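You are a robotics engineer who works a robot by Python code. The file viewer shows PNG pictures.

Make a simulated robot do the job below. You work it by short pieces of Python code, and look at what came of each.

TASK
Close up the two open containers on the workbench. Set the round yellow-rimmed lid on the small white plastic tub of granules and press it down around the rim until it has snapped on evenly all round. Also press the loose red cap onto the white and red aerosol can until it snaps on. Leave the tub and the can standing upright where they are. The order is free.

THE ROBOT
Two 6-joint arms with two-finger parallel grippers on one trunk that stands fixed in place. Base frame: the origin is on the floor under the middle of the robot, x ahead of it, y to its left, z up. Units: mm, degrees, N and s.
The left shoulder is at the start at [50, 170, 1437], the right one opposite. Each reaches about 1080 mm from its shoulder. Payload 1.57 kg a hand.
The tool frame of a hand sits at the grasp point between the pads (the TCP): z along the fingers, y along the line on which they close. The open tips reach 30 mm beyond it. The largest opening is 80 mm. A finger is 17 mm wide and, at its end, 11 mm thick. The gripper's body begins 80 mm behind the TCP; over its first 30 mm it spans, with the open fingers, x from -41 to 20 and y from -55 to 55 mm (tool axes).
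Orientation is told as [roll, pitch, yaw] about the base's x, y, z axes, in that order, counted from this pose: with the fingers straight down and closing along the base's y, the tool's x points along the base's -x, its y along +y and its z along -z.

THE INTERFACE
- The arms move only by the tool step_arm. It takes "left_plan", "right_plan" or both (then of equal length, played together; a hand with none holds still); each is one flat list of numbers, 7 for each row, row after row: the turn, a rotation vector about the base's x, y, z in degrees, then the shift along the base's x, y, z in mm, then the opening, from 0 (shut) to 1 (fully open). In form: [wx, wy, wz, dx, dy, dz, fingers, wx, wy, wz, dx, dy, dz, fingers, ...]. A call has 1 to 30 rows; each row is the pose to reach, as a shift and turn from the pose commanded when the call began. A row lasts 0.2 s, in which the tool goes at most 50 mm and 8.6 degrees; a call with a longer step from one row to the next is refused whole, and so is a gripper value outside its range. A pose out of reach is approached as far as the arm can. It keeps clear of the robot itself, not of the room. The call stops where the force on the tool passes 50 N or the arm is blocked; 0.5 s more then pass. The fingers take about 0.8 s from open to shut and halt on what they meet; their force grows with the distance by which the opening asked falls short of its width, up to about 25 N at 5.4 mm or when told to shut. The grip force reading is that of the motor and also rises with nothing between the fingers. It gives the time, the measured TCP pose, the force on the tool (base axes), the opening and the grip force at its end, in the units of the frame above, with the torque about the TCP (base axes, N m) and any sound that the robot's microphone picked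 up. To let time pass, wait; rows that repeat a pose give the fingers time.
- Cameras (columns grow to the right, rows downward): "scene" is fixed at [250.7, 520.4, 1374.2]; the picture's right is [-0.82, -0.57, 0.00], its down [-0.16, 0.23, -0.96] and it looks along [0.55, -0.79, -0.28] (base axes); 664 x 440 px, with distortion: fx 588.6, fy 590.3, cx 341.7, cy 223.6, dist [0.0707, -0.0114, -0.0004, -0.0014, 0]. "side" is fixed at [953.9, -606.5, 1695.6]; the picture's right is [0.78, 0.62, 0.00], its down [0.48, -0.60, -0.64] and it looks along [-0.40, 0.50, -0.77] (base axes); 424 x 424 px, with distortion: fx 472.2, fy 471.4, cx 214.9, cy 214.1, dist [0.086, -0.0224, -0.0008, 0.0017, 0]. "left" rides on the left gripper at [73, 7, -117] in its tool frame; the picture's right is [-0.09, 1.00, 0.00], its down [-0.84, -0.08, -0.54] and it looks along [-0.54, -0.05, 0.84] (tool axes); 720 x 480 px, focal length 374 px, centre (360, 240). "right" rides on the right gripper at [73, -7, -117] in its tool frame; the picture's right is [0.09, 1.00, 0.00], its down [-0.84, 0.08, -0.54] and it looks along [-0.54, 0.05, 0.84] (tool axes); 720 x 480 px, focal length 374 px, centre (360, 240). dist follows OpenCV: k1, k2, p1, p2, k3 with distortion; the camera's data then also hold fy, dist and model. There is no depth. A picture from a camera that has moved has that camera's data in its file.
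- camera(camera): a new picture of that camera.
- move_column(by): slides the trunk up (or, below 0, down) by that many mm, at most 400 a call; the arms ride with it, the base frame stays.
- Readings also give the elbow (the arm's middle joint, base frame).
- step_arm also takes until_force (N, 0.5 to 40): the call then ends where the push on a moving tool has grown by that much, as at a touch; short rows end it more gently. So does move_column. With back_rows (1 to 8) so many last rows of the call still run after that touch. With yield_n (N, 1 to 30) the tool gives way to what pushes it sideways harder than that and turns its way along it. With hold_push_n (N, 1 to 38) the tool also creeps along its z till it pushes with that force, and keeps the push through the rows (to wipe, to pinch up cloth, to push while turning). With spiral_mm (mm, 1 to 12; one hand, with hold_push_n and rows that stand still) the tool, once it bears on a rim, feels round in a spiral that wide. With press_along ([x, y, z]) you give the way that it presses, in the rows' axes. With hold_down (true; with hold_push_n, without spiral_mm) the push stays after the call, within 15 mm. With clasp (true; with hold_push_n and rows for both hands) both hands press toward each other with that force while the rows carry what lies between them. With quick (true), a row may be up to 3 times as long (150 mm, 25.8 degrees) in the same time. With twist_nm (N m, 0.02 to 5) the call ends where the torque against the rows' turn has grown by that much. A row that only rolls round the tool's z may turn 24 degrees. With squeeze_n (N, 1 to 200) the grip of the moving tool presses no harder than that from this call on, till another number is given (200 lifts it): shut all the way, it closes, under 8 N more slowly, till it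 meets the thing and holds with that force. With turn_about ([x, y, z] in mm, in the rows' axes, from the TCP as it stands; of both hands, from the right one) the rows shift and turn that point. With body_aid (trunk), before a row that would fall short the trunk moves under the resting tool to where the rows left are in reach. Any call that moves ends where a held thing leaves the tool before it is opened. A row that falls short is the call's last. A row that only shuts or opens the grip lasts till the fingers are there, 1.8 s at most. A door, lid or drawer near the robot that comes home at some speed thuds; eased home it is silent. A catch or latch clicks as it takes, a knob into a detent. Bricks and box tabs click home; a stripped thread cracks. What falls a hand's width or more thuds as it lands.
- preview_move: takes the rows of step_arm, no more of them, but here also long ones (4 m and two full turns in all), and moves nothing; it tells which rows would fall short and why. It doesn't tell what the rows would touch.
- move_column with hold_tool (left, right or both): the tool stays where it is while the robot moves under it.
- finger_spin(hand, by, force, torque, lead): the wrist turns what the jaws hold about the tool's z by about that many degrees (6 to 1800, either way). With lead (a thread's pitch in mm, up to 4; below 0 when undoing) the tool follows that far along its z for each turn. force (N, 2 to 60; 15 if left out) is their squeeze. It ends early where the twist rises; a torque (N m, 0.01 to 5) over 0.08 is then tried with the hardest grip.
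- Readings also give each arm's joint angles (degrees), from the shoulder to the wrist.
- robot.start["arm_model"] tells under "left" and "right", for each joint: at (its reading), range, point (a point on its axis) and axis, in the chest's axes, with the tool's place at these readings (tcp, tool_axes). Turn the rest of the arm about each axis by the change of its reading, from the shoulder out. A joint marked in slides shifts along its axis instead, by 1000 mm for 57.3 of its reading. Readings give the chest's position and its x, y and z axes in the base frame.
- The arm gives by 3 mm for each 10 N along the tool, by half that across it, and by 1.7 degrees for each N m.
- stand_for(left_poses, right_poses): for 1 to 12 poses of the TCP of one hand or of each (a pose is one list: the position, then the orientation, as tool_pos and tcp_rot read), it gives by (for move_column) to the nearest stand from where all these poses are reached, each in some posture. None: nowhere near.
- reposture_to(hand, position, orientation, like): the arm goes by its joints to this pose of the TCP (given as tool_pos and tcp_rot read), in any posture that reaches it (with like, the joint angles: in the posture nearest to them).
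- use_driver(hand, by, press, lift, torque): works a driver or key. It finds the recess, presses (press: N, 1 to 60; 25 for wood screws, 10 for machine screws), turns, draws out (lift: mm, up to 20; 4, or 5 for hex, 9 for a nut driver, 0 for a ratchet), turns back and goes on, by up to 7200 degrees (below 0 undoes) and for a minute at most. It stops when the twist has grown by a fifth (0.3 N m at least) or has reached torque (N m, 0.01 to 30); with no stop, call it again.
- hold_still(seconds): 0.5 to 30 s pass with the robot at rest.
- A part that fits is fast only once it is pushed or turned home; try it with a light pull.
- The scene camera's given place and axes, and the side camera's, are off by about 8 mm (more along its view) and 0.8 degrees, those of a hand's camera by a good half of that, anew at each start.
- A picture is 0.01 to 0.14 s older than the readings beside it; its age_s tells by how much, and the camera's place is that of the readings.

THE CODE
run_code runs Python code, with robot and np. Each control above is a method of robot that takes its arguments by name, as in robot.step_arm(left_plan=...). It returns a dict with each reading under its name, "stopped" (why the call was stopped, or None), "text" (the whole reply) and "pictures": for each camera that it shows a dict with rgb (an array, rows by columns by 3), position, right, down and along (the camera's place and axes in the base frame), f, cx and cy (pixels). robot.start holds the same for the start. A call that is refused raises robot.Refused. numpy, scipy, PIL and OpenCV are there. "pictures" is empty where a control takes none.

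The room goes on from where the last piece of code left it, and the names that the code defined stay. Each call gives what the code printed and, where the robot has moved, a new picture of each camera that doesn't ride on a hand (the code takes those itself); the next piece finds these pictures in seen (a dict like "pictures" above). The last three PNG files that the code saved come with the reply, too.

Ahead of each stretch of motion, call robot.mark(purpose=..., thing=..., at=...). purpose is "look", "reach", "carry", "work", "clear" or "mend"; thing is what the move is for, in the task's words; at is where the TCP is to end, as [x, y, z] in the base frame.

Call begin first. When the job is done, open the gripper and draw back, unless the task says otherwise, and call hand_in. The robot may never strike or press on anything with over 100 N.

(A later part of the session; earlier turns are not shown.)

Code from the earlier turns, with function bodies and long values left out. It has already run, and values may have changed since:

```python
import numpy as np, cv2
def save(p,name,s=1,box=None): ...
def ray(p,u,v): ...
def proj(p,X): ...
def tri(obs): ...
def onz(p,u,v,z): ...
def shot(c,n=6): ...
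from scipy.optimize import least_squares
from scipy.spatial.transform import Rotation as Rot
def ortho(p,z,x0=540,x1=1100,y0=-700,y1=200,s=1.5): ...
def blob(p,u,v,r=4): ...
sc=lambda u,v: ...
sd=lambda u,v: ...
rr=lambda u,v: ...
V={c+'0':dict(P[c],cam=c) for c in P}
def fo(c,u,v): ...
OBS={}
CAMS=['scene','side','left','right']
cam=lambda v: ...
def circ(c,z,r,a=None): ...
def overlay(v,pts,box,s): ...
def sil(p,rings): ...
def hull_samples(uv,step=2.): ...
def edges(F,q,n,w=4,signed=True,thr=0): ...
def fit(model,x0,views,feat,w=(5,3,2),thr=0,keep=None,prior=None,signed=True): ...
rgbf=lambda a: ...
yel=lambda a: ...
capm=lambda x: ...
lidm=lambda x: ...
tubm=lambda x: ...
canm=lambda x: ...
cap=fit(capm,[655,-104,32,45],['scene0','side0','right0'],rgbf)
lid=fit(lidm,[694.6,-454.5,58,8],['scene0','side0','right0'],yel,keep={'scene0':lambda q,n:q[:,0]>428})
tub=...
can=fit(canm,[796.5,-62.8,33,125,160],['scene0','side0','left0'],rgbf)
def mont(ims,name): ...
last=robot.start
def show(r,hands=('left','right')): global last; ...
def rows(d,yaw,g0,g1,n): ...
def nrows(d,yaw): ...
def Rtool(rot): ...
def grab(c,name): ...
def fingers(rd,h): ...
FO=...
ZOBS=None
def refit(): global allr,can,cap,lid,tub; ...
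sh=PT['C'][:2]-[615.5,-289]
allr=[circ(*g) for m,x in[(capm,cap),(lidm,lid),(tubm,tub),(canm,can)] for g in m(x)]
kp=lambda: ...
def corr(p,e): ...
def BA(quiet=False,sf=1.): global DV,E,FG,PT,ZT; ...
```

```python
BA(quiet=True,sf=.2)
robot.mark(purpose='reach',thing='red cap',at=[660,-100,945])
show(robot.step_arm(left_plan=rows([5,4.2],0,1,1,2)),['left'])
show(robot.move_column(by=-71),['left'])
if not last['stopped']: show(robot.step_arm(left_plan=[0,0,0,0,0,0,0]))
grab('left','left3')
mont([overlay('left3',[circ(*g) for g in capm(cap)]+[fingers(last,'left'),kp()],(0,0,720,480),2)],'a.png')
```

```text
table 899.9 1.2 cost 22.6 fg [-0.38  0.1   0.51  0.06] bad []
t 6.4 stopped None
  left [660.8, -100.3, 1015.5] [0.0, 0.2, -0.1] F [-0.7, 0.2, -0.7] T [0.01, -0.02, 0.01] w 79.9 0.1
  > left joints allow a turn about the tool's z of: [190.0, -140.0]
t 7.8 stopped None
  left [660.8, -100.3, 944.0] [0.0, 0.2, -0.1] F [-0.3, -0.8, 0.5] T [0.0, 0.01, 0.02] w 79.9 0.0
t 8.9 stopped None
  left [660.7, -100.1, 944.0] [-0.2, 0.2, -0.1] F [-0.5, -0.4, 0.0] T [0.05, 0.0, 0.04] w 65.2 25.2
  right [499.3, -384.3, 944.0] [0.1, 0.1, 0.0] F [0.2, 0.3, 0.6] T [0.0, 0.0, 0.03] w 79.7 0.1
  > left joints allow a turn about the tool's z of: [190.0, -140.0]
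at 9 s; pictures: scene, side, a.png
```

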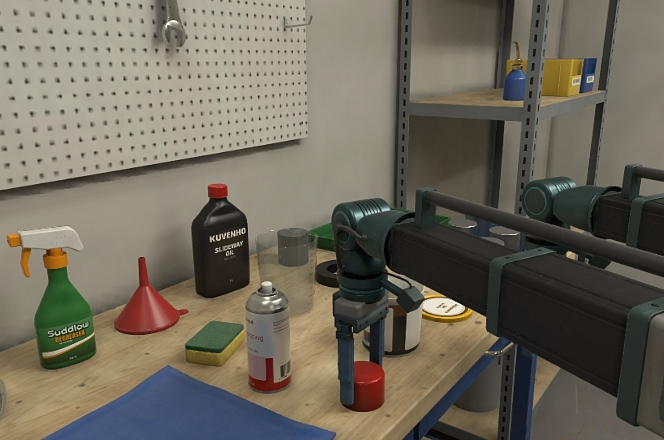

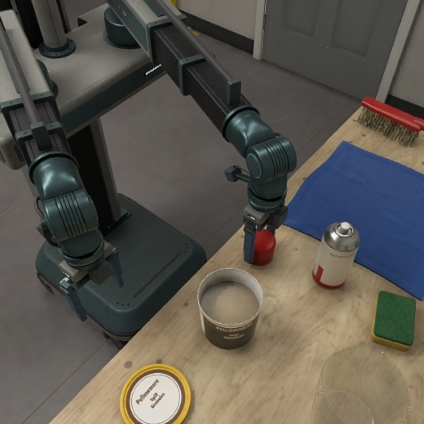

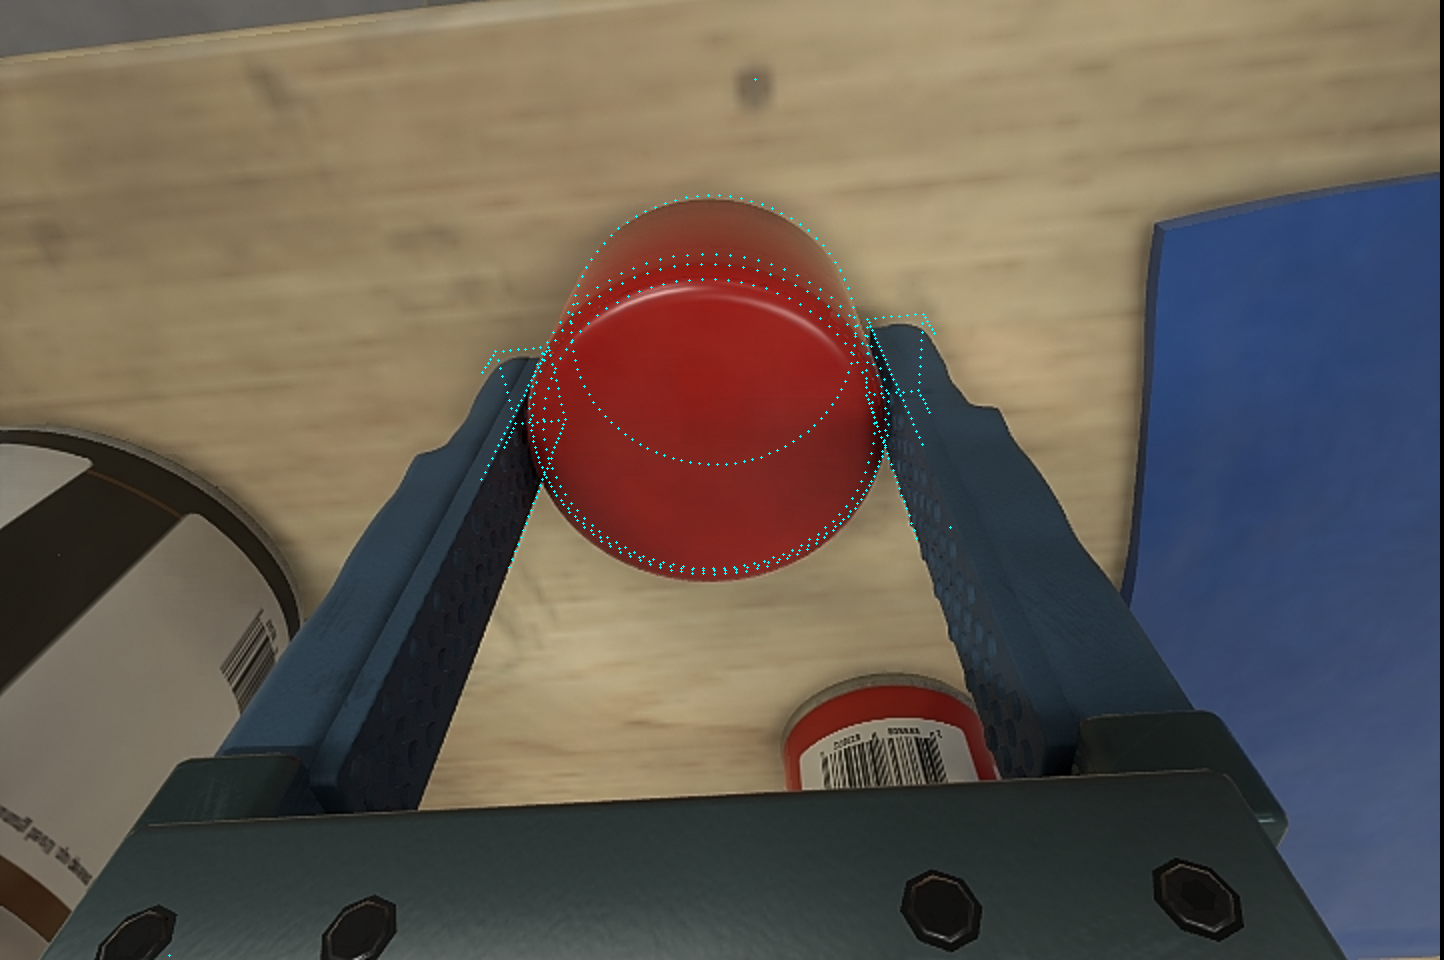

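```python
OBS['D']['left3']=blob(V['left3'],754/2-.5,87/2-.5,13)
robot.mark(purpose='carry',thing='red cap',at=[801,-59,1070])
show(robot.move_column(by=176),['left'])
d=[141.0,41.1]
show(robot.step_arm(left_plan=rows(d,0,0,0,7)))
grab('left','left4');grab('scene','scene4');grab('side','side4');grab('right','right4')
tp=np.array(last['left_tool_pos'])
held=[circ(tp,tp[2]-44,31.8),circ(tp,tp[2]-3,31.8)]
cr=[circ(*g) for g in canm(can)]
mont([overlay('left4',cr+held+[kp()],(0,0,720,480),2)],'a.png')
mont([overlay('scene4',cr+held,(220,200,320,330),7),overlay('side4',cr+held,(295,165,395,295),7)],'b.png')
mont([overlay('right4',cr+held+[kp()],(0,0,720,480),2)],'c.png')
```

```text
t 11.5 stopped None
  left [661.2, -100.4, 1120.4] [-0.2, 0.2, -0.1] F [-0.5, 0.3, 0.0] T [-0.04, -0.01, 0.01] w 65.2 25.0
t 13.3 stopped None
  left [801.5, -57.7, 1121.5] [0.1, -0.1, 0.0] F [-0.9, 0.1, -0.4] T [-0.02, -0.03, 0.0] w 65.2 24.8
  right [498.7, -384.4, 1120.8] [0.1, 0.1, 0.0] F [0.1, 1.1, 0.6] T [0.0, 0.01, -0.03] w 79.7 0.2
  > left joints allow a turn about the tool's z of: [190.0, -150.0]
at 13 s; pictures: scene, side, a.png, b.png, c.png
```

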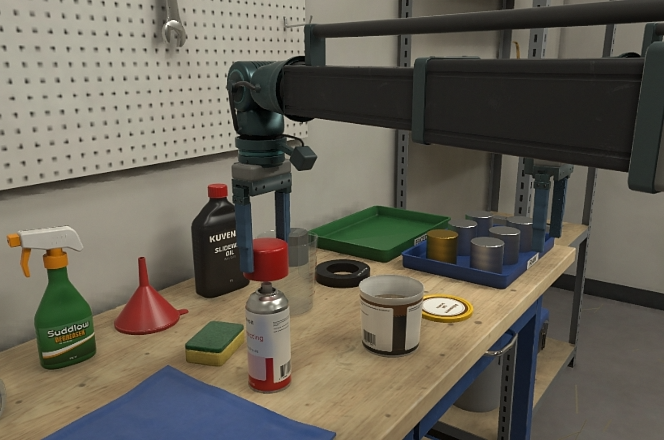

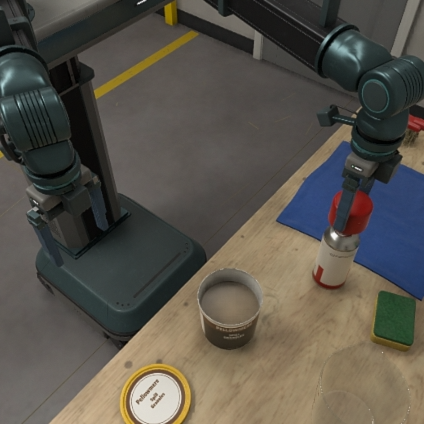

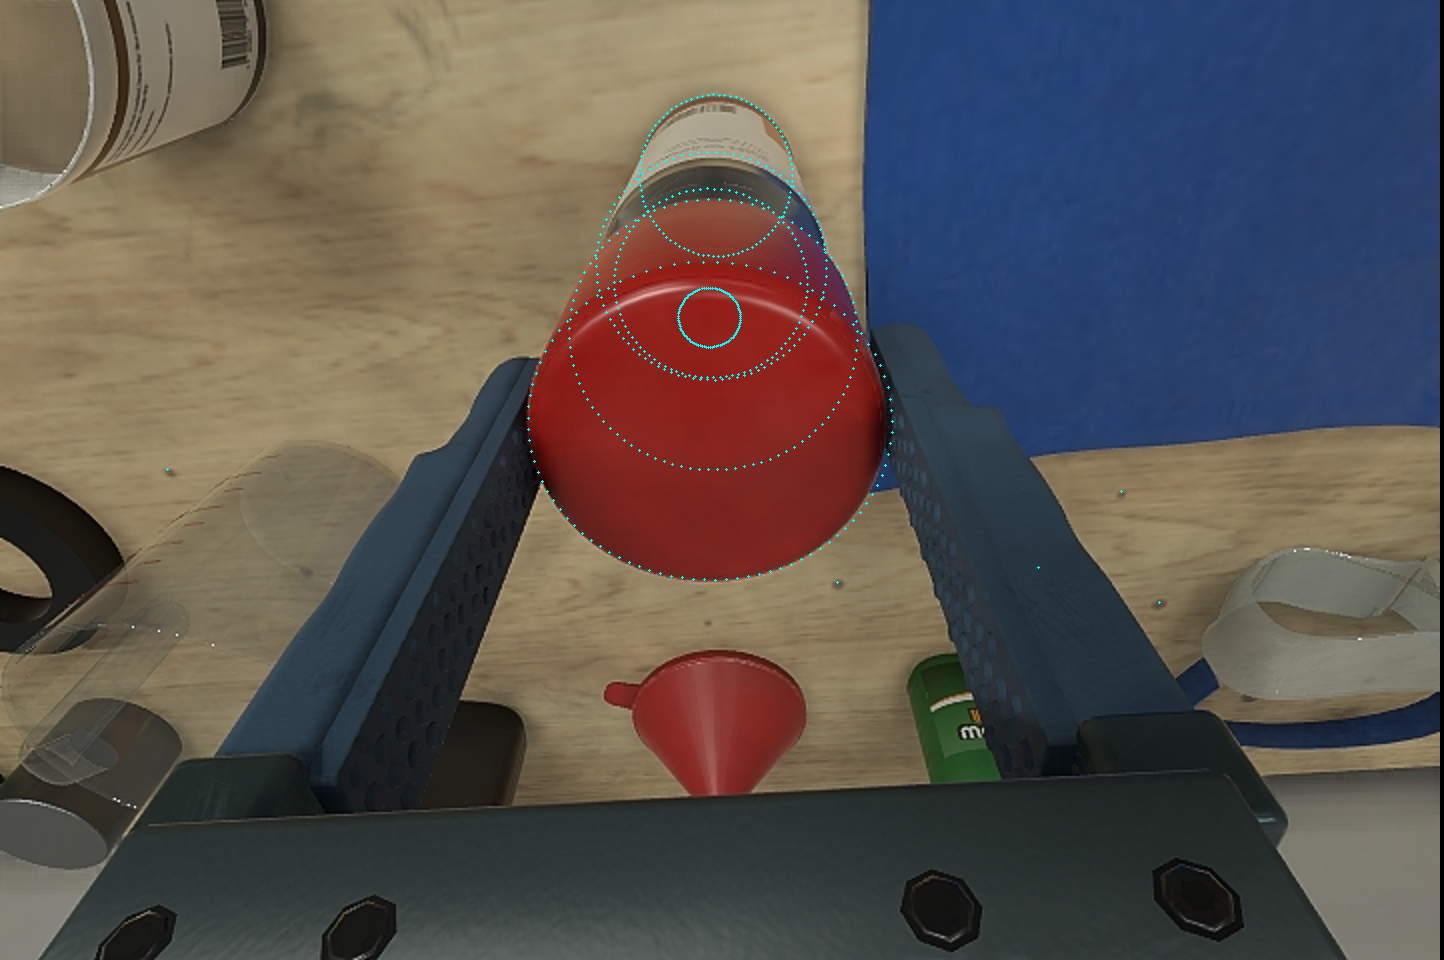

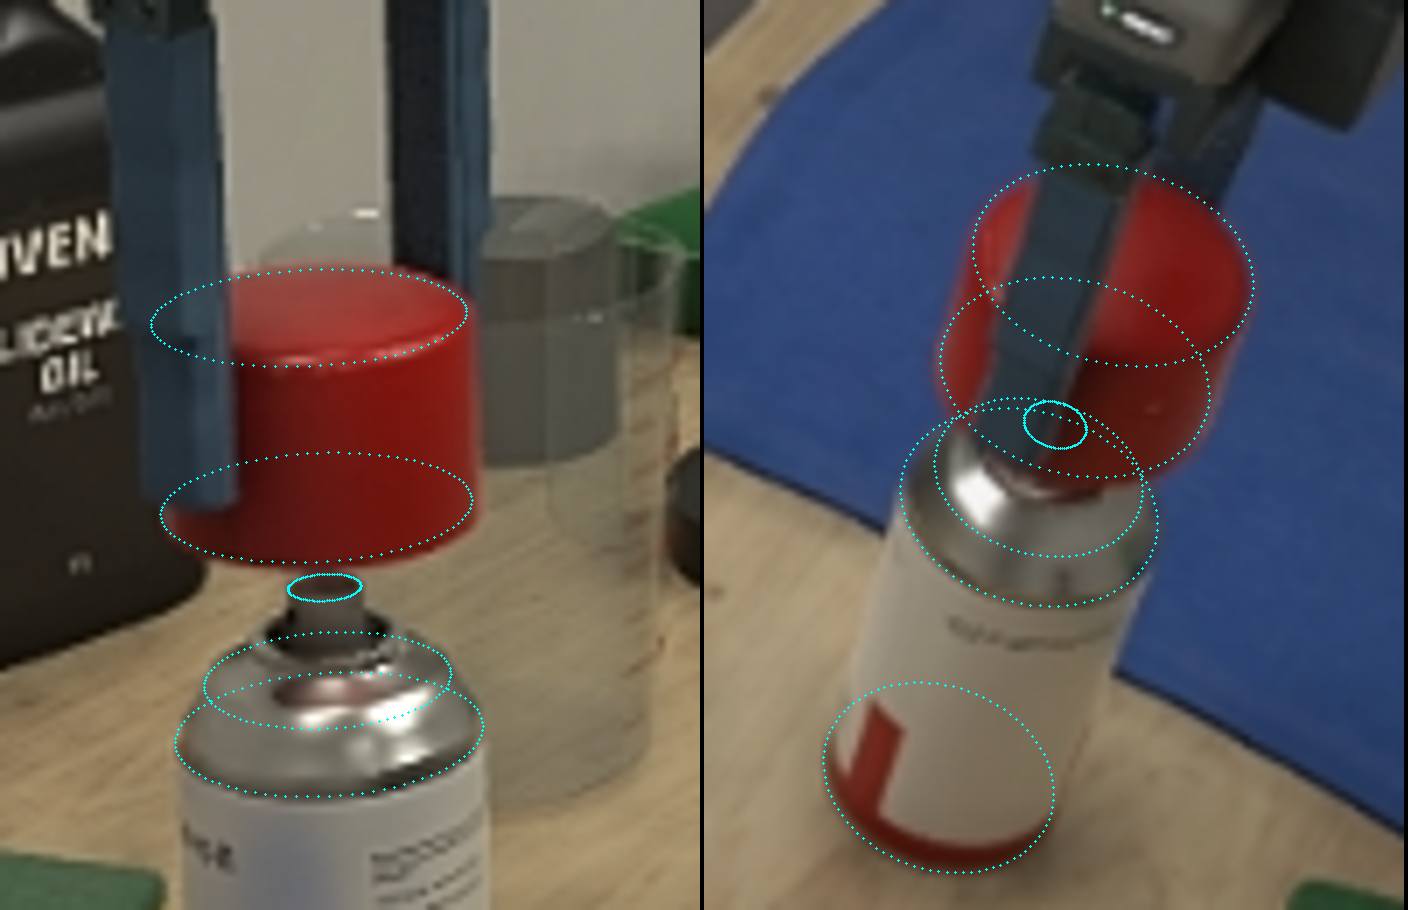

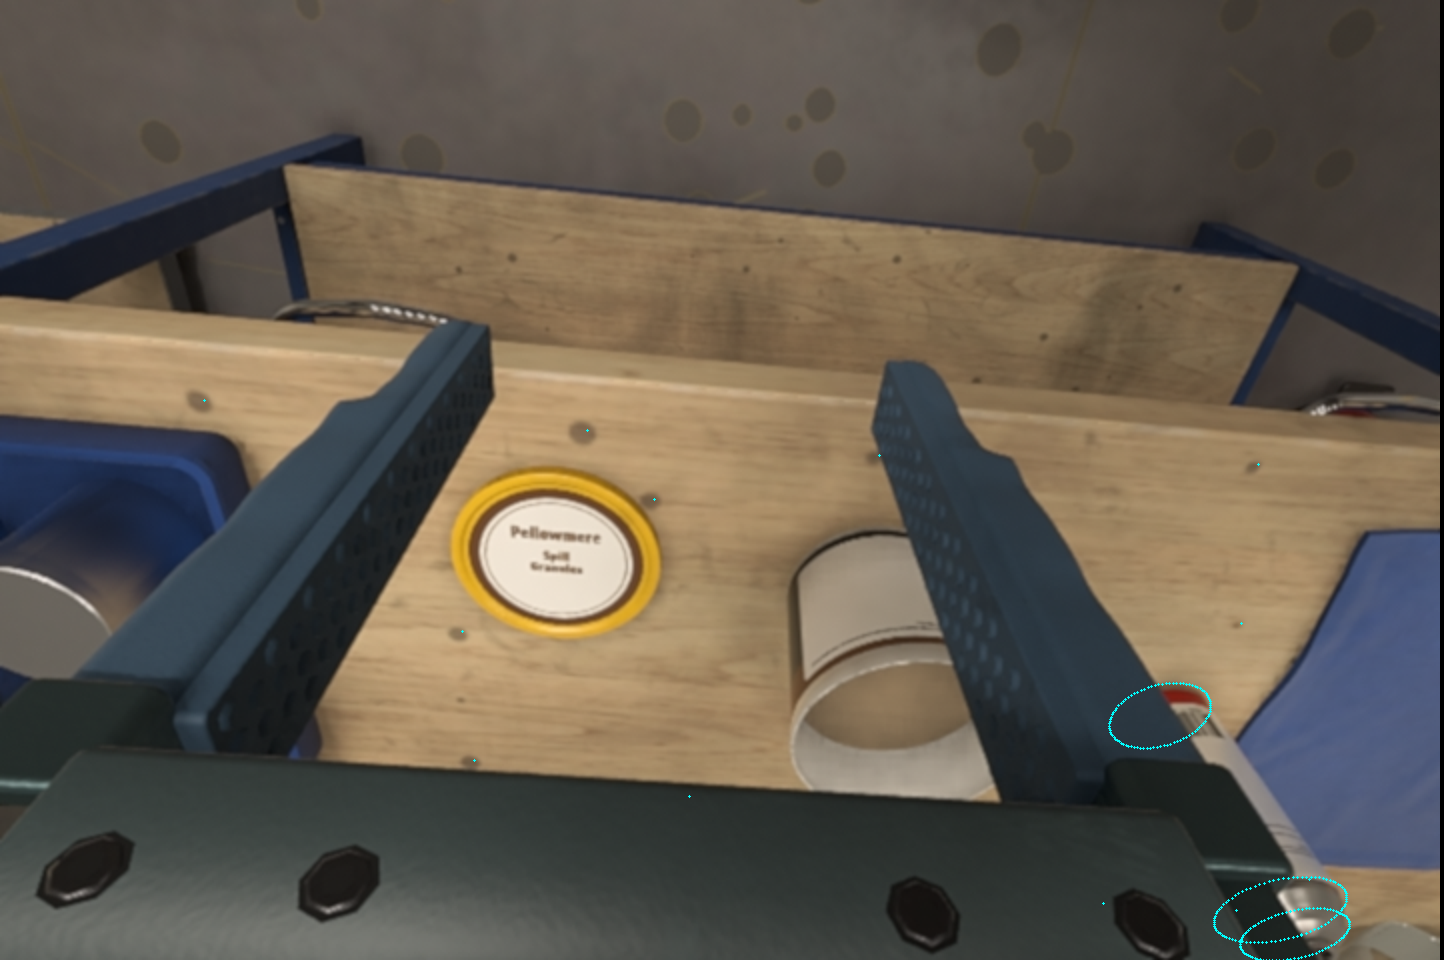

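```python
for k,uv,r in[('G',(169,472),4),('J',(838,584),4),('K',(1121,493),3),('H',(1160,604),5)]: OBS[k]['left4']=blob(V['left4'],uv[0]/2-.5,uv[1]/2-.5,r)
for k,uv,r in[('A',(582,432),9),('L',(200,401),9),('D',(1253,467),5),('F',(458,633),6),('E',(1237,624),4)]: OBS[k]['right4']=blob(V['right4'],uv[0]/2-.5,uv[1]/2-.5,r)
BA(sf=.2);print({k:v.round(2) for k,v in DV.items()});refit()
hm=lambda x:[(x[:2],x[2],x[3]),(x[:2],x[2]+42,x[3]),(x[:2],x[2]+44.1,x[3]-.9),(x[:2],x[2]+45,x[3]-3)]
red=lambda a:100*(a[...,0]-a[...,1])/(a.sum(2)+10)
kk={'scene4':lambda q,n:(q[:,0]>255)|(q[:,1]>273),'side4':lambda q,n:~((q[:,0]>341)&(q[:,0]<362)&(q[:,1]<200))&~((q[:,0]<346)&(q[:,1]>222))}
fit(hm,[801,-58,1076,32],['scene4','side4'],rgbf,keep=kk)
fit(hm,[801,-58,1076,32],['scene4','side4','left4'],rgbf,keep=kk)
fit(hm,[801,-58,1076,32],['left4'],rgbf,prior=lambda x:[(x[3]-31.8)*100])
fit(canm,can,['scene0','side0'],rgbf)
fit(canm,can,['left0','left1'],rgbf)
nz=lambda x:[(x[:2],x[2],x[3])]
print('nozzle',tri([(cam('left0'),20+172/5-.5,50+507/5-.5),(cam('left1'),847/2-.5,541/2-.5),(cam('scene0'),*sc(187,173)),(cam('side0'),*sd(942,102))]))
mont([overlay('left4',[circ(can,ZT+1,32),circ(can,ZT+127,32),circ(can,ZT+127,31)],(270,30,440,150),8)],'a.png')
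```

```text
scene [ -6.85  -2.12 -12.35   0.12  -0.16   0.07  -0.06] +- [1.71 1.65 2.53 0.09 0.1  0.06 0.19]
side [-3.46 -3.85 -3.18  0.39  0.   -0.27 -0.03] +- [3.39 3.89 2.71 0.25 0.21 0.14 0.2 ]
left [ 4.16  3.76  6.86 -0.21 -0.46  0.   -0.09] +- [0.34 0.53 1.22 0.13 0.11 0.08 0.18]
right [ 3.07  4.77  8.22  0.21  0.17 -0.23  0.03] +- [0.34 0.56 1.22 0.13 0.11 0.07 0.18]
table 899.5 1.2 cost 26.9 fg [-0.37  0.09  0.55  0.06] bad []
{'left0': array([-0.03,  0.42, -0.29, -0.04, -0.01,  0.01,  0.  ]), 'right0': array([-0.07,  0.55, -0.38, -0.02, -0.03, -0.02,  0.  ]), 'left1': array([-0.68,  0.34, -0.18, -0.01, -0.03, -0.06,  0.  ]), 'left2': array([-0.22,  0.42,  0.93, -0.03,  0.01, -0.  ,  0.  ]), 'right2': array([ 0.06, -0.08,  0.79,  0.01, -0.01,  0.01,  0.  ]), 'left3': array([ 0.15, -0.41, -0.21,  0.01,  0.  ,  0.  ,  0.  ]), 'left4': array([-0.29, -0.62, -0.47,  0.04, -0.03, -0.  ,  0.  ]), 'right4': array([ 0.99, -0.45, -0.08,  0.04,  0.08, -0.01,  0.  ])}
[ 661.1 -100.1   31.8   44.1] n {'scene0': 82, 'side0': 57, 'right0': 97, 'left1': 110} med 0.19
[ 701.4 -450.1   56.8    9. ] n {'scene0': 52, 'side0': 79, 'right0': 129, 'left1': 163} med 0.21
[802.  -58.9  32.  127.3 159.8] n {'scene0': 137, 'side0': 91, 'left0': 194, 'left1': 144} med 0.52
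[ 802.2  -59.3 1075.3   31.9] n {'scene4': 57, 'side4': 51} med 0.2
[ 800.9  -58.5 1075.3   31.9] n {'scene4': 58, 'side4': 50, 'left4': 291} med 0.26
[ 800.7  -58.5 1075.6   31.8] n {'left4': 291} med 0.21
[802.  -59.2  31.9 127.5 160.1] n {'scene0': 137, 'side0': 91} med 0.42
[802.1 -59.   32.  127.2 159.5] n {'left0': 194, 'left1': 145} med 0.54
nozzle (array([ 801.8,  -59.1, 1059.5]), [0.4, 1.0, 0.6, 0.8])
at 13 s; pictures: a.png
```

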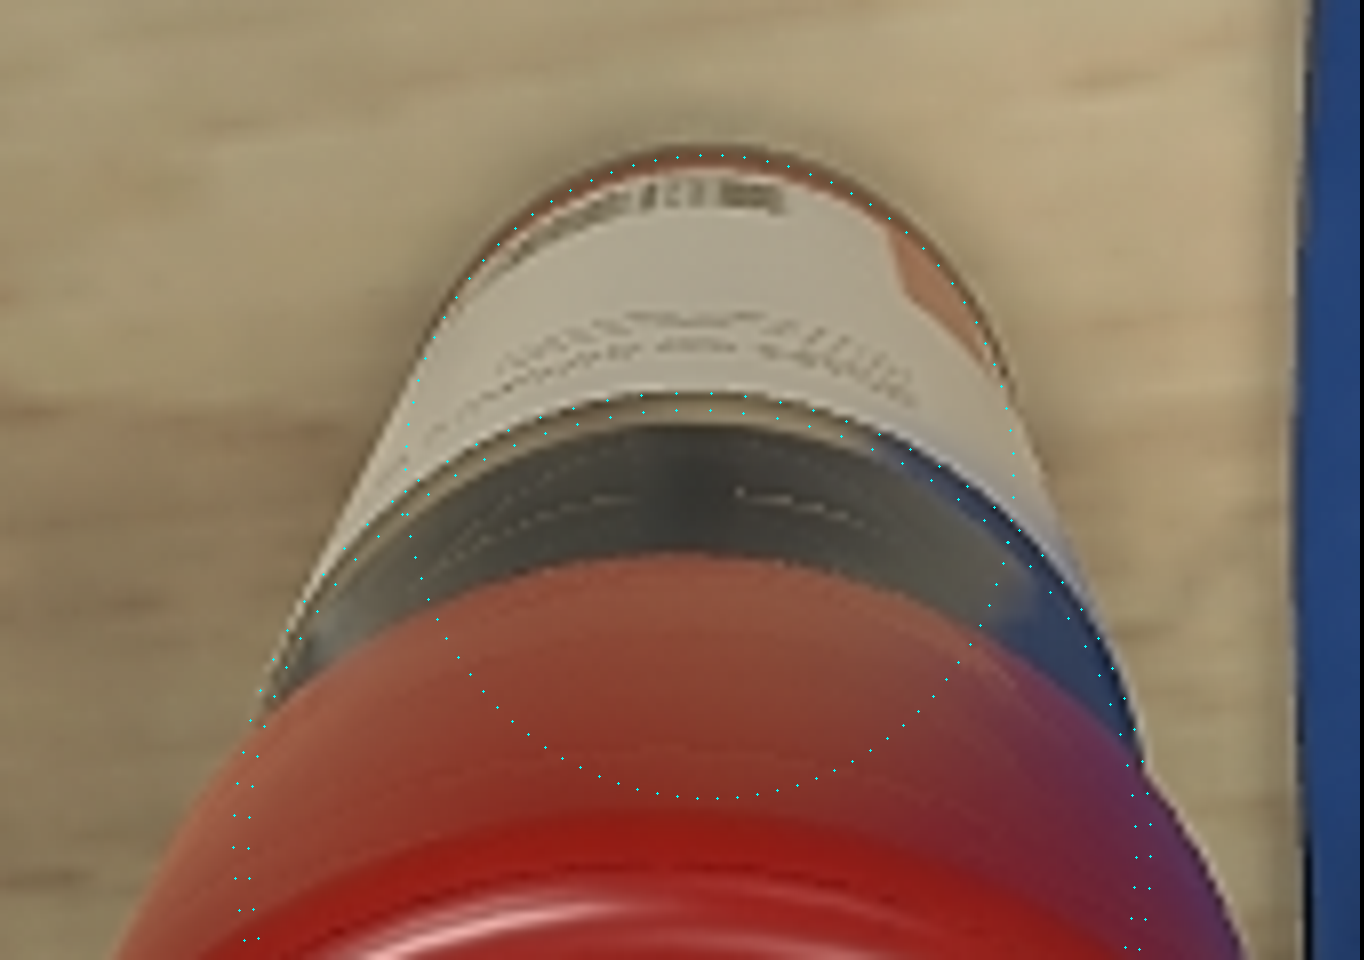

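```python
robot.mark(purpose='work',thing='red cap',at=[801,-59,1068])
show(robot.move_column(by=-56,until_force=10),['left'])
grab('left','left5');grab('scene','scene5');grab('side','side5')
cr=[circ(*g) for g in canm(can)[:2]]
mont([overlay('left5',[],(200,0,520,320),3)],'a.png')
mont([overlay('scene5',cr,(220,230,320,360),7),overlay('side5',cr,(295,165,395,295),7)],'b.png')
```

```text
t 16.7 stopped the force on the tool changed by as much as was asked; the commanded pose is now the measured one
  left [801.1, -58.4, 1073.9] [0.1, -0.1, 0.0] F [1.2, -0.7, -1.1] T [-0.05, -0.06, -0.01] w 65.2 25.1
  > heard: snap
  > stopped: the force on the tool changed by as much as was asked; the commanded pose is now the measured one
at 17 s; pictures: scene, side, a.png, b.png
```

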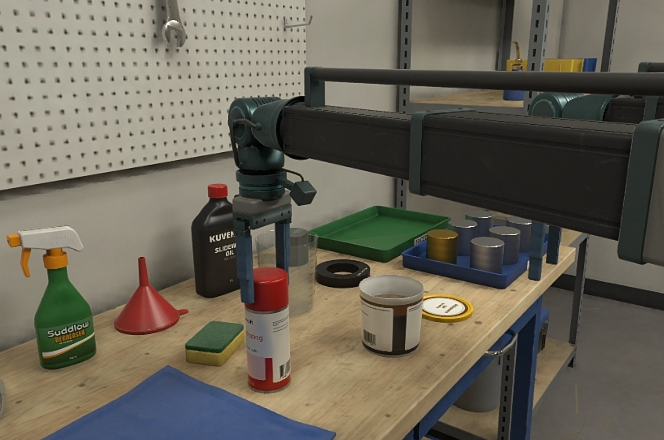

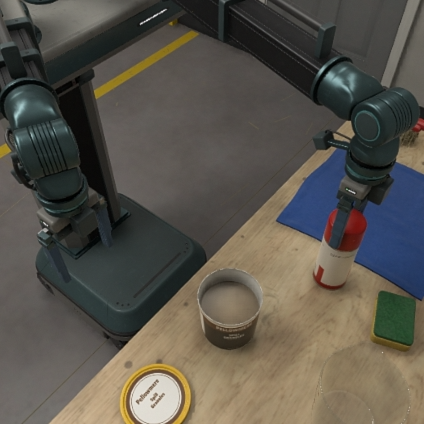

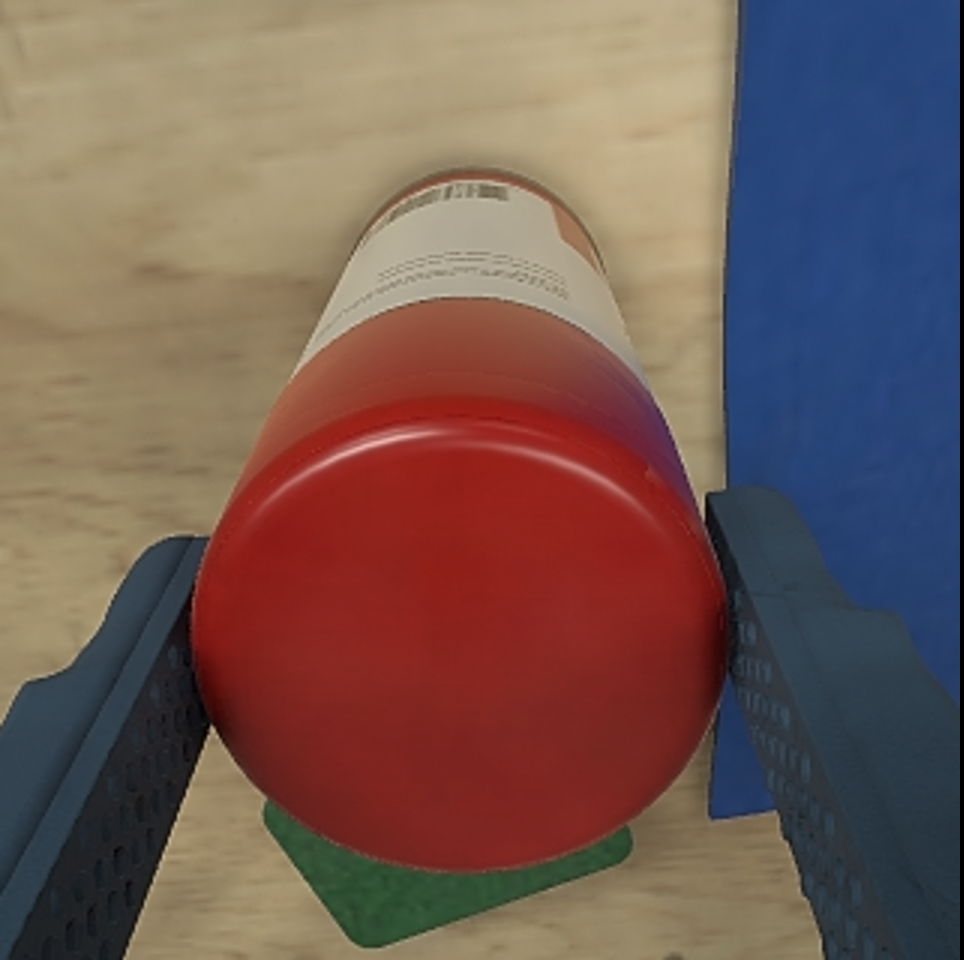

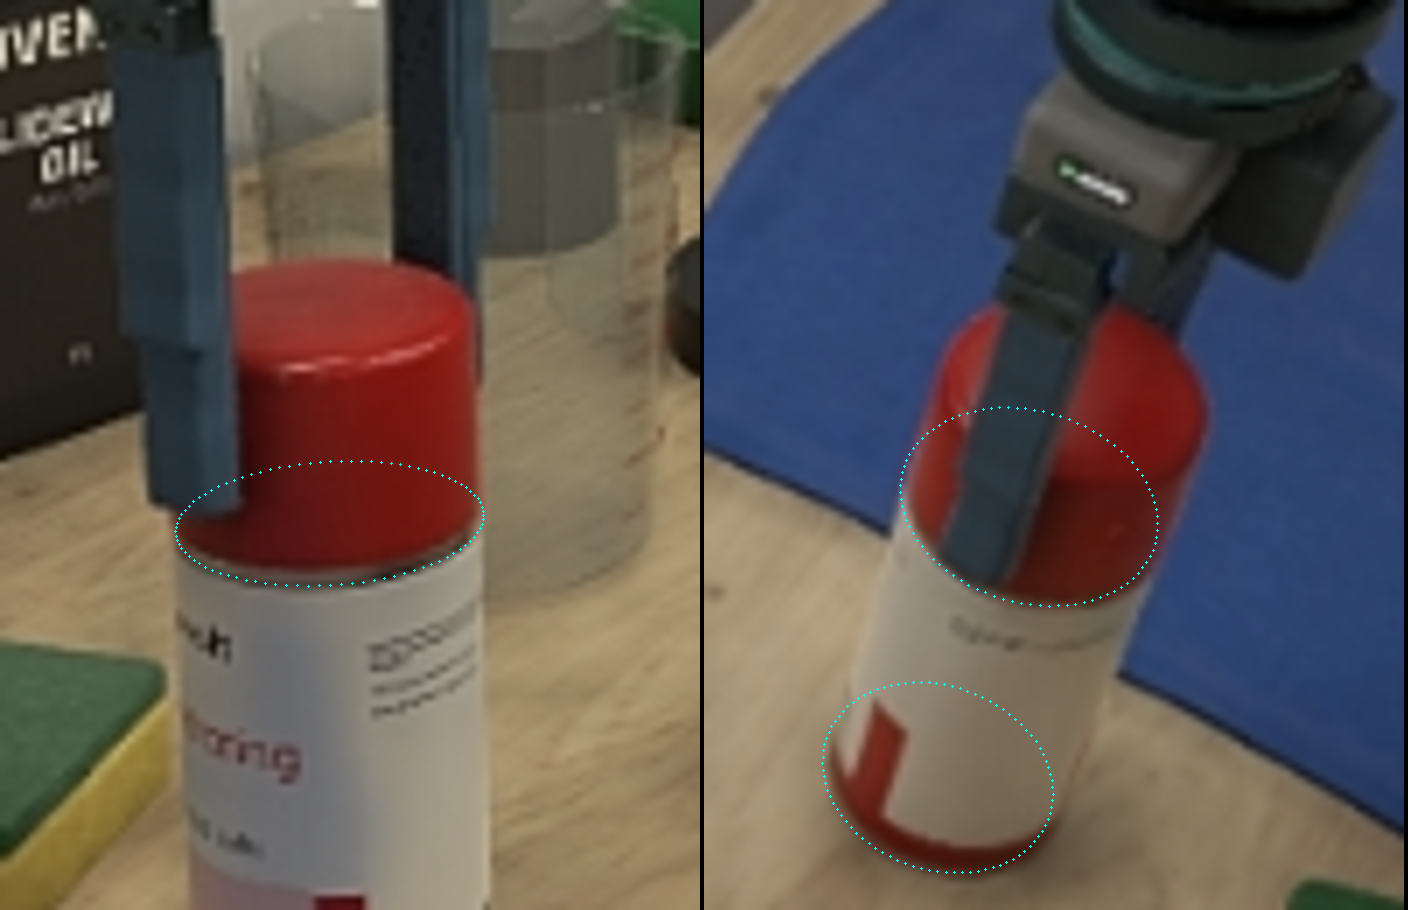

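```python
robot.mark(purpose='work',thing='red cap',at=[801,-59,1071])
print(last['trunk travel left (down, up)'],last['right_tool_pos'])
show(robot.move_column(by=-7,until_force=25))
print(last['trunk travel left (down, up)'])
grab('left','left6');grab('scene','scene6');grab('side','side6')
mont([overlay('left6',[],(200,0,520,320),3)],'a.png')
mont([overlay('scene6',cr,(220,230,320,360),7),overlay('side6',cr,(295,165,395,295),7)],'b.png')
```

```text
[-802.0, 168.0] [498.6, -382.7, 1074.4]
t 17.7 stopped the force on the tool changed by as much as was asked; the commanded pose is now the measured one
  left [801.2, -59.7, 1072.9] [0.1, 0.0, 0.0] F [0.0, -0.3, 1.6] T [-0.04, -0.02, 0.03] w 65.2 25.2
  right [498.1, -384.5, 1073.2] [0.0, 0.1, 0.0] F [-0.2, 0.2, -0.5] T [-0.01, -0.02, 0.0] w 79.7 0.0
  > stopped: the force on the tool changed by as much as was asked; the commanded pose is now the measured one
[-800.0, 170.0]
at 18 s; pictures: scene, side, a.png, b.png
```

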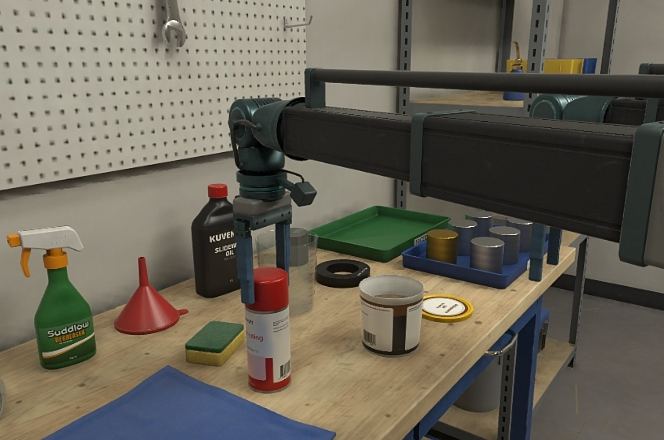

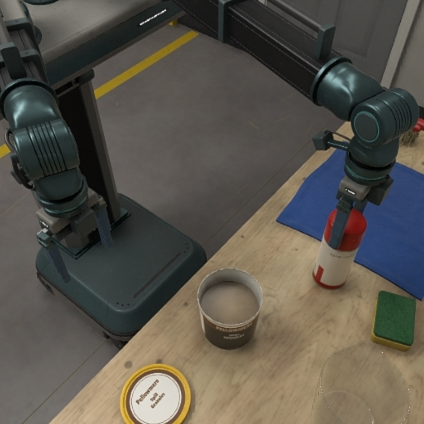

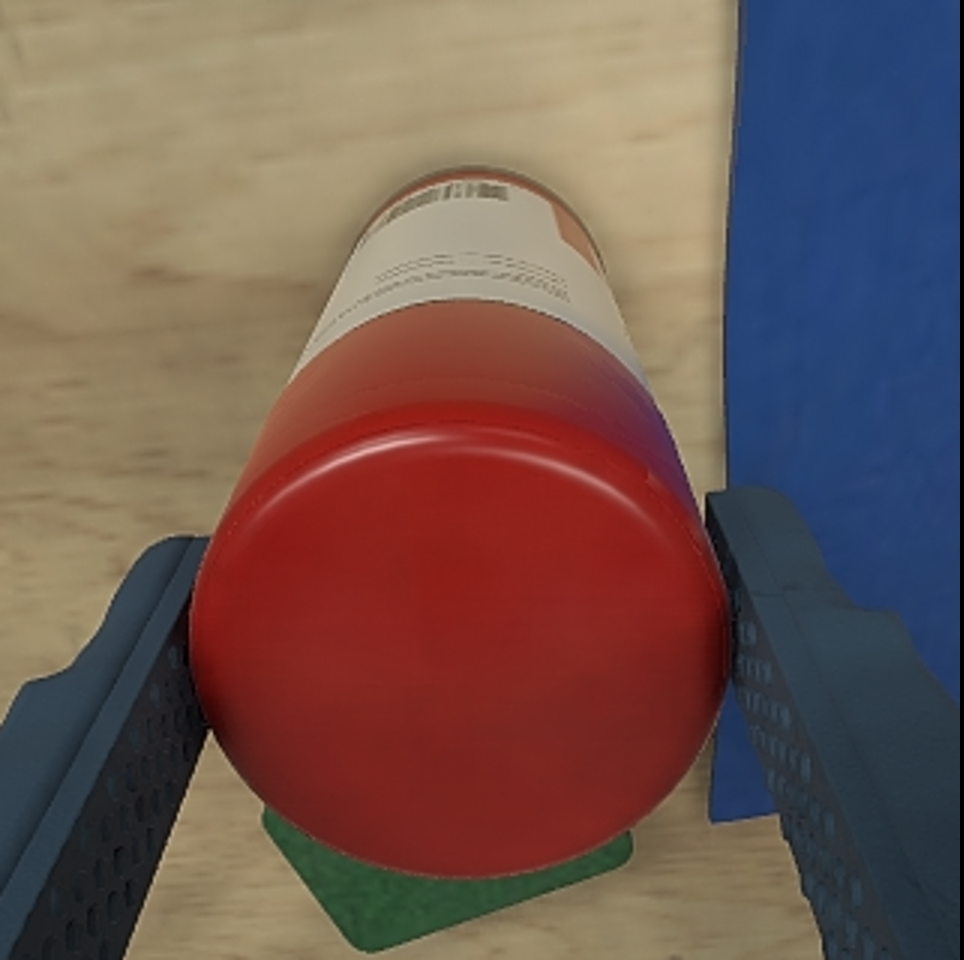

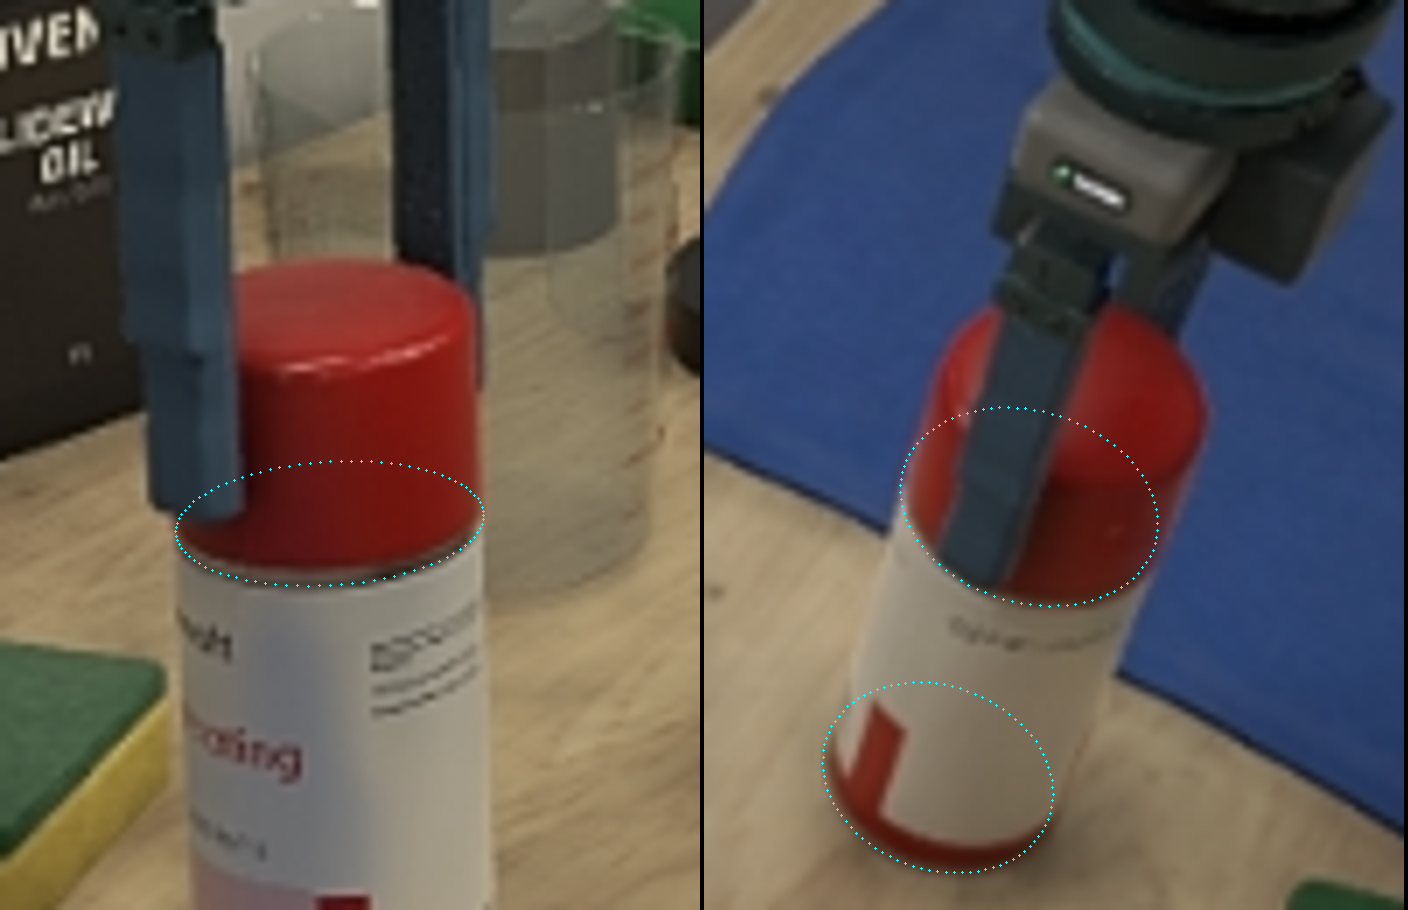

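```python
robot.mark(purpose='work',thing='red cap',at=[801,-59,1077])
show(robot.move_column(by=4),['left'])
grab('left','left7');grab('scene','scene7')
mont([overlay('scene6',cr,(230,255,310,400),6),overlay('scene7',cr,(230,255,310,400),6)],'b.png')
```

```text
t 18.4 stopped None
  left [803.2, -58.2, 1077.3] [0.1, -0.1, 0.0] F [-0.6, -0.3, -3.2] T [0.01, -0.01, 0.0] w 65.2 24.9
at 18 s; pictures: scene, side, b.png
```

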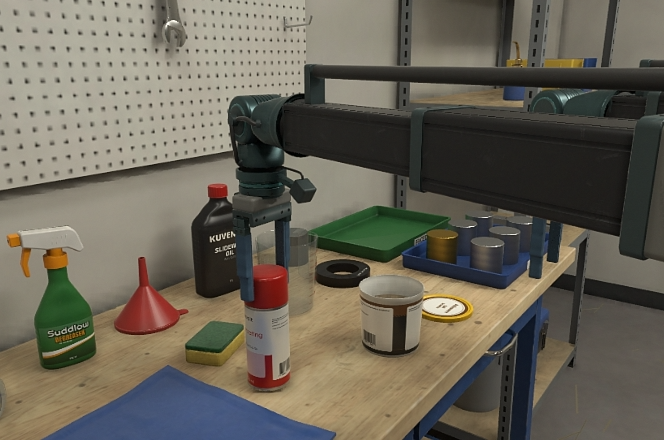

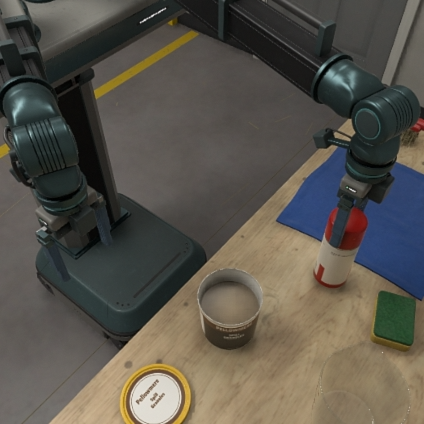

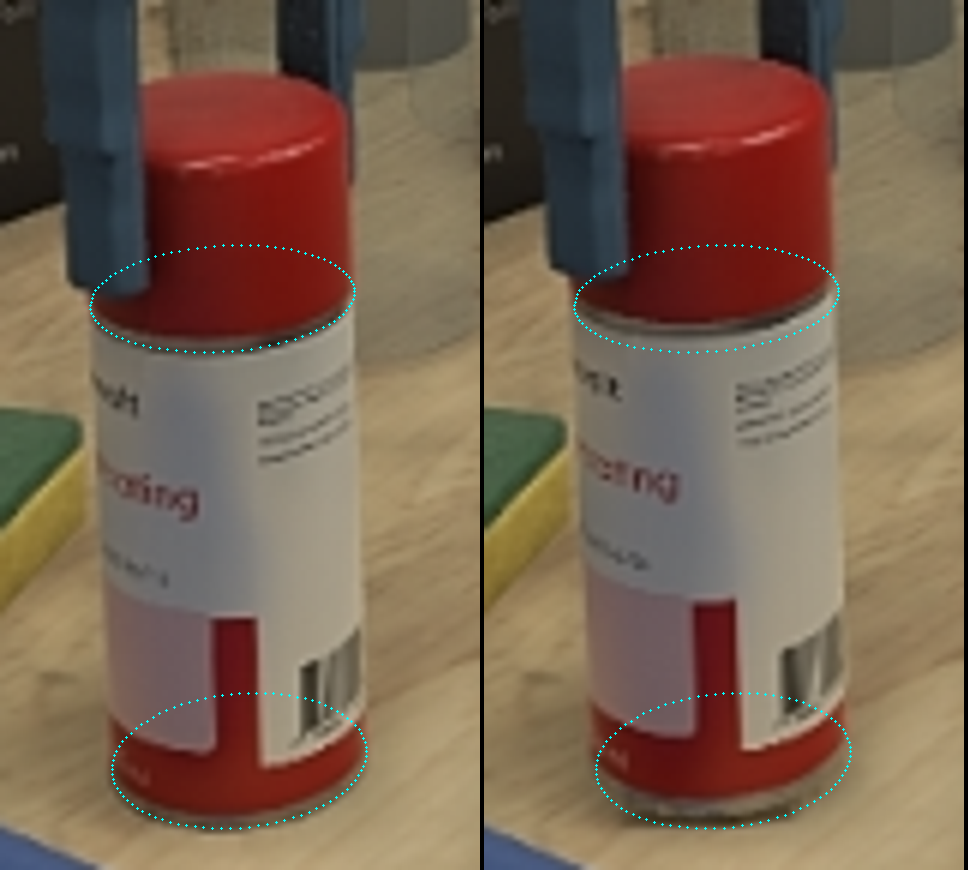

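```python
robot.mark(purpose='work',thing='red cap',at=[801,-59,1073])
show(robot.move_column(by=-4),['left'])
robot.mark(purpose='clear',thing='red cap',at=[801,-59,1125])
show(robot.step_arm(left_plan=[0,0,0,0,0,0,1]),['left'])
show(robot.move_column(by=52))
print(last['left_joint angles'],last['right_joint angles'],last['trunk travel left (down, up)'])
L0=np.array(last['left_tool_pos']);R0=np.array(last['right_tool_pos'])
def pair(c,phi,dist):
    u=np.array([-np.sin(np.radians(phi)),np.cos(np.radians(phi))]);return np.array(c[:2])+dist*u,np.array(c[:2])-dist*u
for phi in(-30,-15,0,15,30):
  for dist in(50,56,62,70):
    lp=[];rp=[]
    for c in(lid,tub):
        a,b=pair(c,phi,dist);lp+=[0,0,phi-90,*(a-L0[:2]),0,.7];rp+=[0,0,phi+90,*(b-R0[:2]),0,.7]
    print(phi,dist,robot.preview_move(left_plan=lp,right_plan=rp)['text'][:400])
```

```text
t 19.2 stopped None
  left [802.9, -59.8, 1071.7] [0.1, 0.0, 0.0] F [-0.5, 0.8, -3.5] T [-0.01, 0.0, -0.01] w 65.2 25.4
t 20.2 stopped None
  left [802.6, -59.4, 1071.9] [0.1, 0.0, 0.0] F [0.3, 0.9, -0.5] T [0.0, -0.01, 0.0] w 80.1 0.0
  > left joints allow a turn about the tool's z of: [190.0, -150.0]
t 21.4 stopped None
  left [802.9, -58.2, 1124.7] [0.1, 0.0, 0.0] F [0.1, -0.3, -1.2] T [0.01, -0.02, 0.0] w 80.1 0.0
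  right [499.3, -384.6, 1123.7] [0.1, 0.1, 0.0] F [0.6, -0.1, 0.3] T [0.0, 0.0, 0.01] w 79.7 0.0
[-16.9, 0.0, 10.3, 11.8, -0.1, -89.9, 16.9] [25.6, 0.0, 3.3, 2.2, 0.0, -90.0, -25.6] [-852.0, 118.0]
-30 50 left hand would fall short: row 1 (row 1: joint 2, 3 at its end (1 is at the shoulder); short by 30.0 mm and 10.0 degrees; another posture of the arm reaches the last pose; with body_aid the robot looks for a place from which the rows are in reach)
-30 56 left hand would fall short: row 1 (row 1: joint 2, 3 at its end (1 is at the shoulder); short by 26.0 mm and 9.0 degrees; another posture of the arm reaches the last pose; with body_aid the robot looks for a place from which the rows are in reach)
-30 62 left hand would fall short: row 1 (row 1: joint 2, 3 at its end (1 is at the shoulder); short by 25.0 mm and 9.0 degrees; another posture of the arm reaches the last pose; with body_aid the robot looks for a place from which the rows are in reach)
-30 70 left hand would fall short: row 1 (row 1: joint 2, 3 at its end (1 is at the shoulder); short by 22.0 mm and 8.0 degrees; another posture of the arm reaches the last pose; with body_aid the robot looks for a place from which the rows are in reach)
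-15 50 every row is in reach
-15 56 every row is in reach
-15 62 every row is in reach
-15 70 every row is in reach
0 50 every row is in reach
0 56 every row is in reach
0 62 every row is in reach
0 70 every row is in reach
15 50 every row is in reach
15 56 every row is in reach
15 62 every row is in reach
15 70 every row is in reach
30 50 left hand would fall short: row 1 (row 1: the arm would meet the other arm; short by 15.0 mm and 3.0 degrees; another posture of the arm reaches the last pose; with body_aid the robot looks for a place from which the rows are in reach)
right hand would fall short: row 2 (row 2: the arm would meet the other arm; short by 160.0 mm and 0.0 degrees; another posture of the arm reaches the last pose; wi
30 56 left hand would fall short: row 1 (row 1: the arm would meet the other arm; short by 9.0 mm and 1.0 degrees; another posture of the arm reaches the last pose; with body_aid the robot looks for a place from which the rows are in reach)
right hand would fall short: row 2 (row 2: the arm would meet the other arm; short by 156.0 mm and 0.0 degrees; another posture of the arm reaches the last pose; wit
30 62 every row is in reach
30 70 every row is in reach
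at 21 s; pictures: scene, side
```

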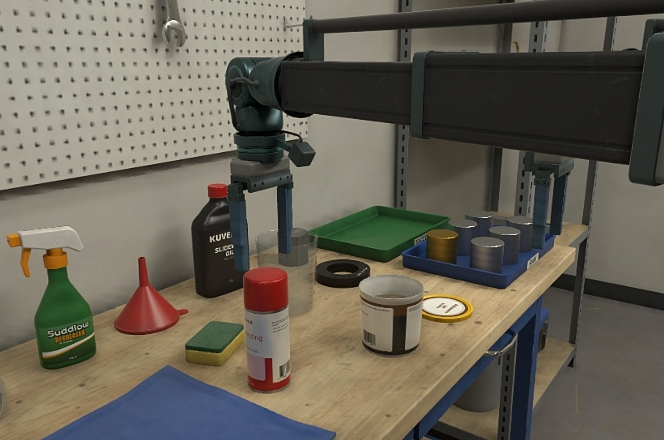

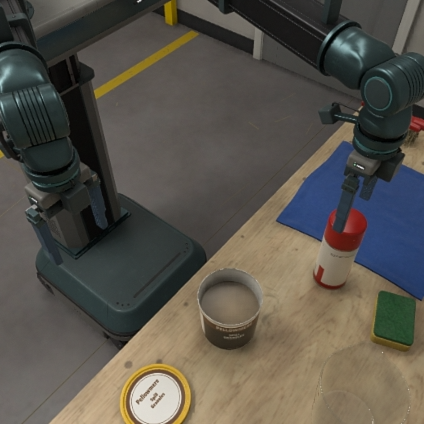

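```python
PHI=-10;G=50/80
Lc=np.array([802.8,-59.1]);Rc=np.array([498.5,-384.0])
a,b=pair([701,-449.8],PHI,64.5)
n=nrows(a-Lc,PHI-90)
lp=rows(a-Lc,PHI-90,1,G,n);rp=rows(b-Rc,PHI+90,1,G,n)
t=robot.preview_move(left_plan=lp,right_plan=rp)['text'];print(n,a,b,t)
if t.startswith('every'):
    robot.mark(purpose='reach',thing='yellow-rimmed lid',at=[float(a[0]),float(a[1]),932])
    show(robot.step_arm(left_plan=lp,right_plan=rp));Lc,Rc=a,b
    for c in CAMS: grab(c,c+'8')
    allr=[circ(*g) for m,x in[(lidm,lid),(tubm,tub)] for g in m(x)]
    mont([overlay('left8',allr+[fingers(last,'right'),kp()],(0,0,720,480),2)],'a.png')
    mont([overlay('right8',allr+[fingers(last,'left'),kp()],(0,0,720,480),2)],'b.png')
```

```text
19 [ 712.20030746 -386.27989993] [ 689.79969254 -513.32010007] every row is in reach
t 25.6 stopped None
  left [711.3, -386.2, 1124.4] [0.2, -0.1, -100.0] F [-0.3, -0.1, -0.6] T [0.01, -0.04, -0.01] w 49.0 0.1
  right [688.2, -513.0, 1123.3] [0.1, -0.1, 79.8] F [-0.3, 0.1, -0.3] T [-0.01, -0.02, 0.0] w 48.7 0.1
  > left joints allow a turn about the tool's z of: [110.0, -230.0]
  > right joints allow a turn about the tool's z of: [280.0, -60.0]
at 26 s; pictures: scene, side, a.png, b.png
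```

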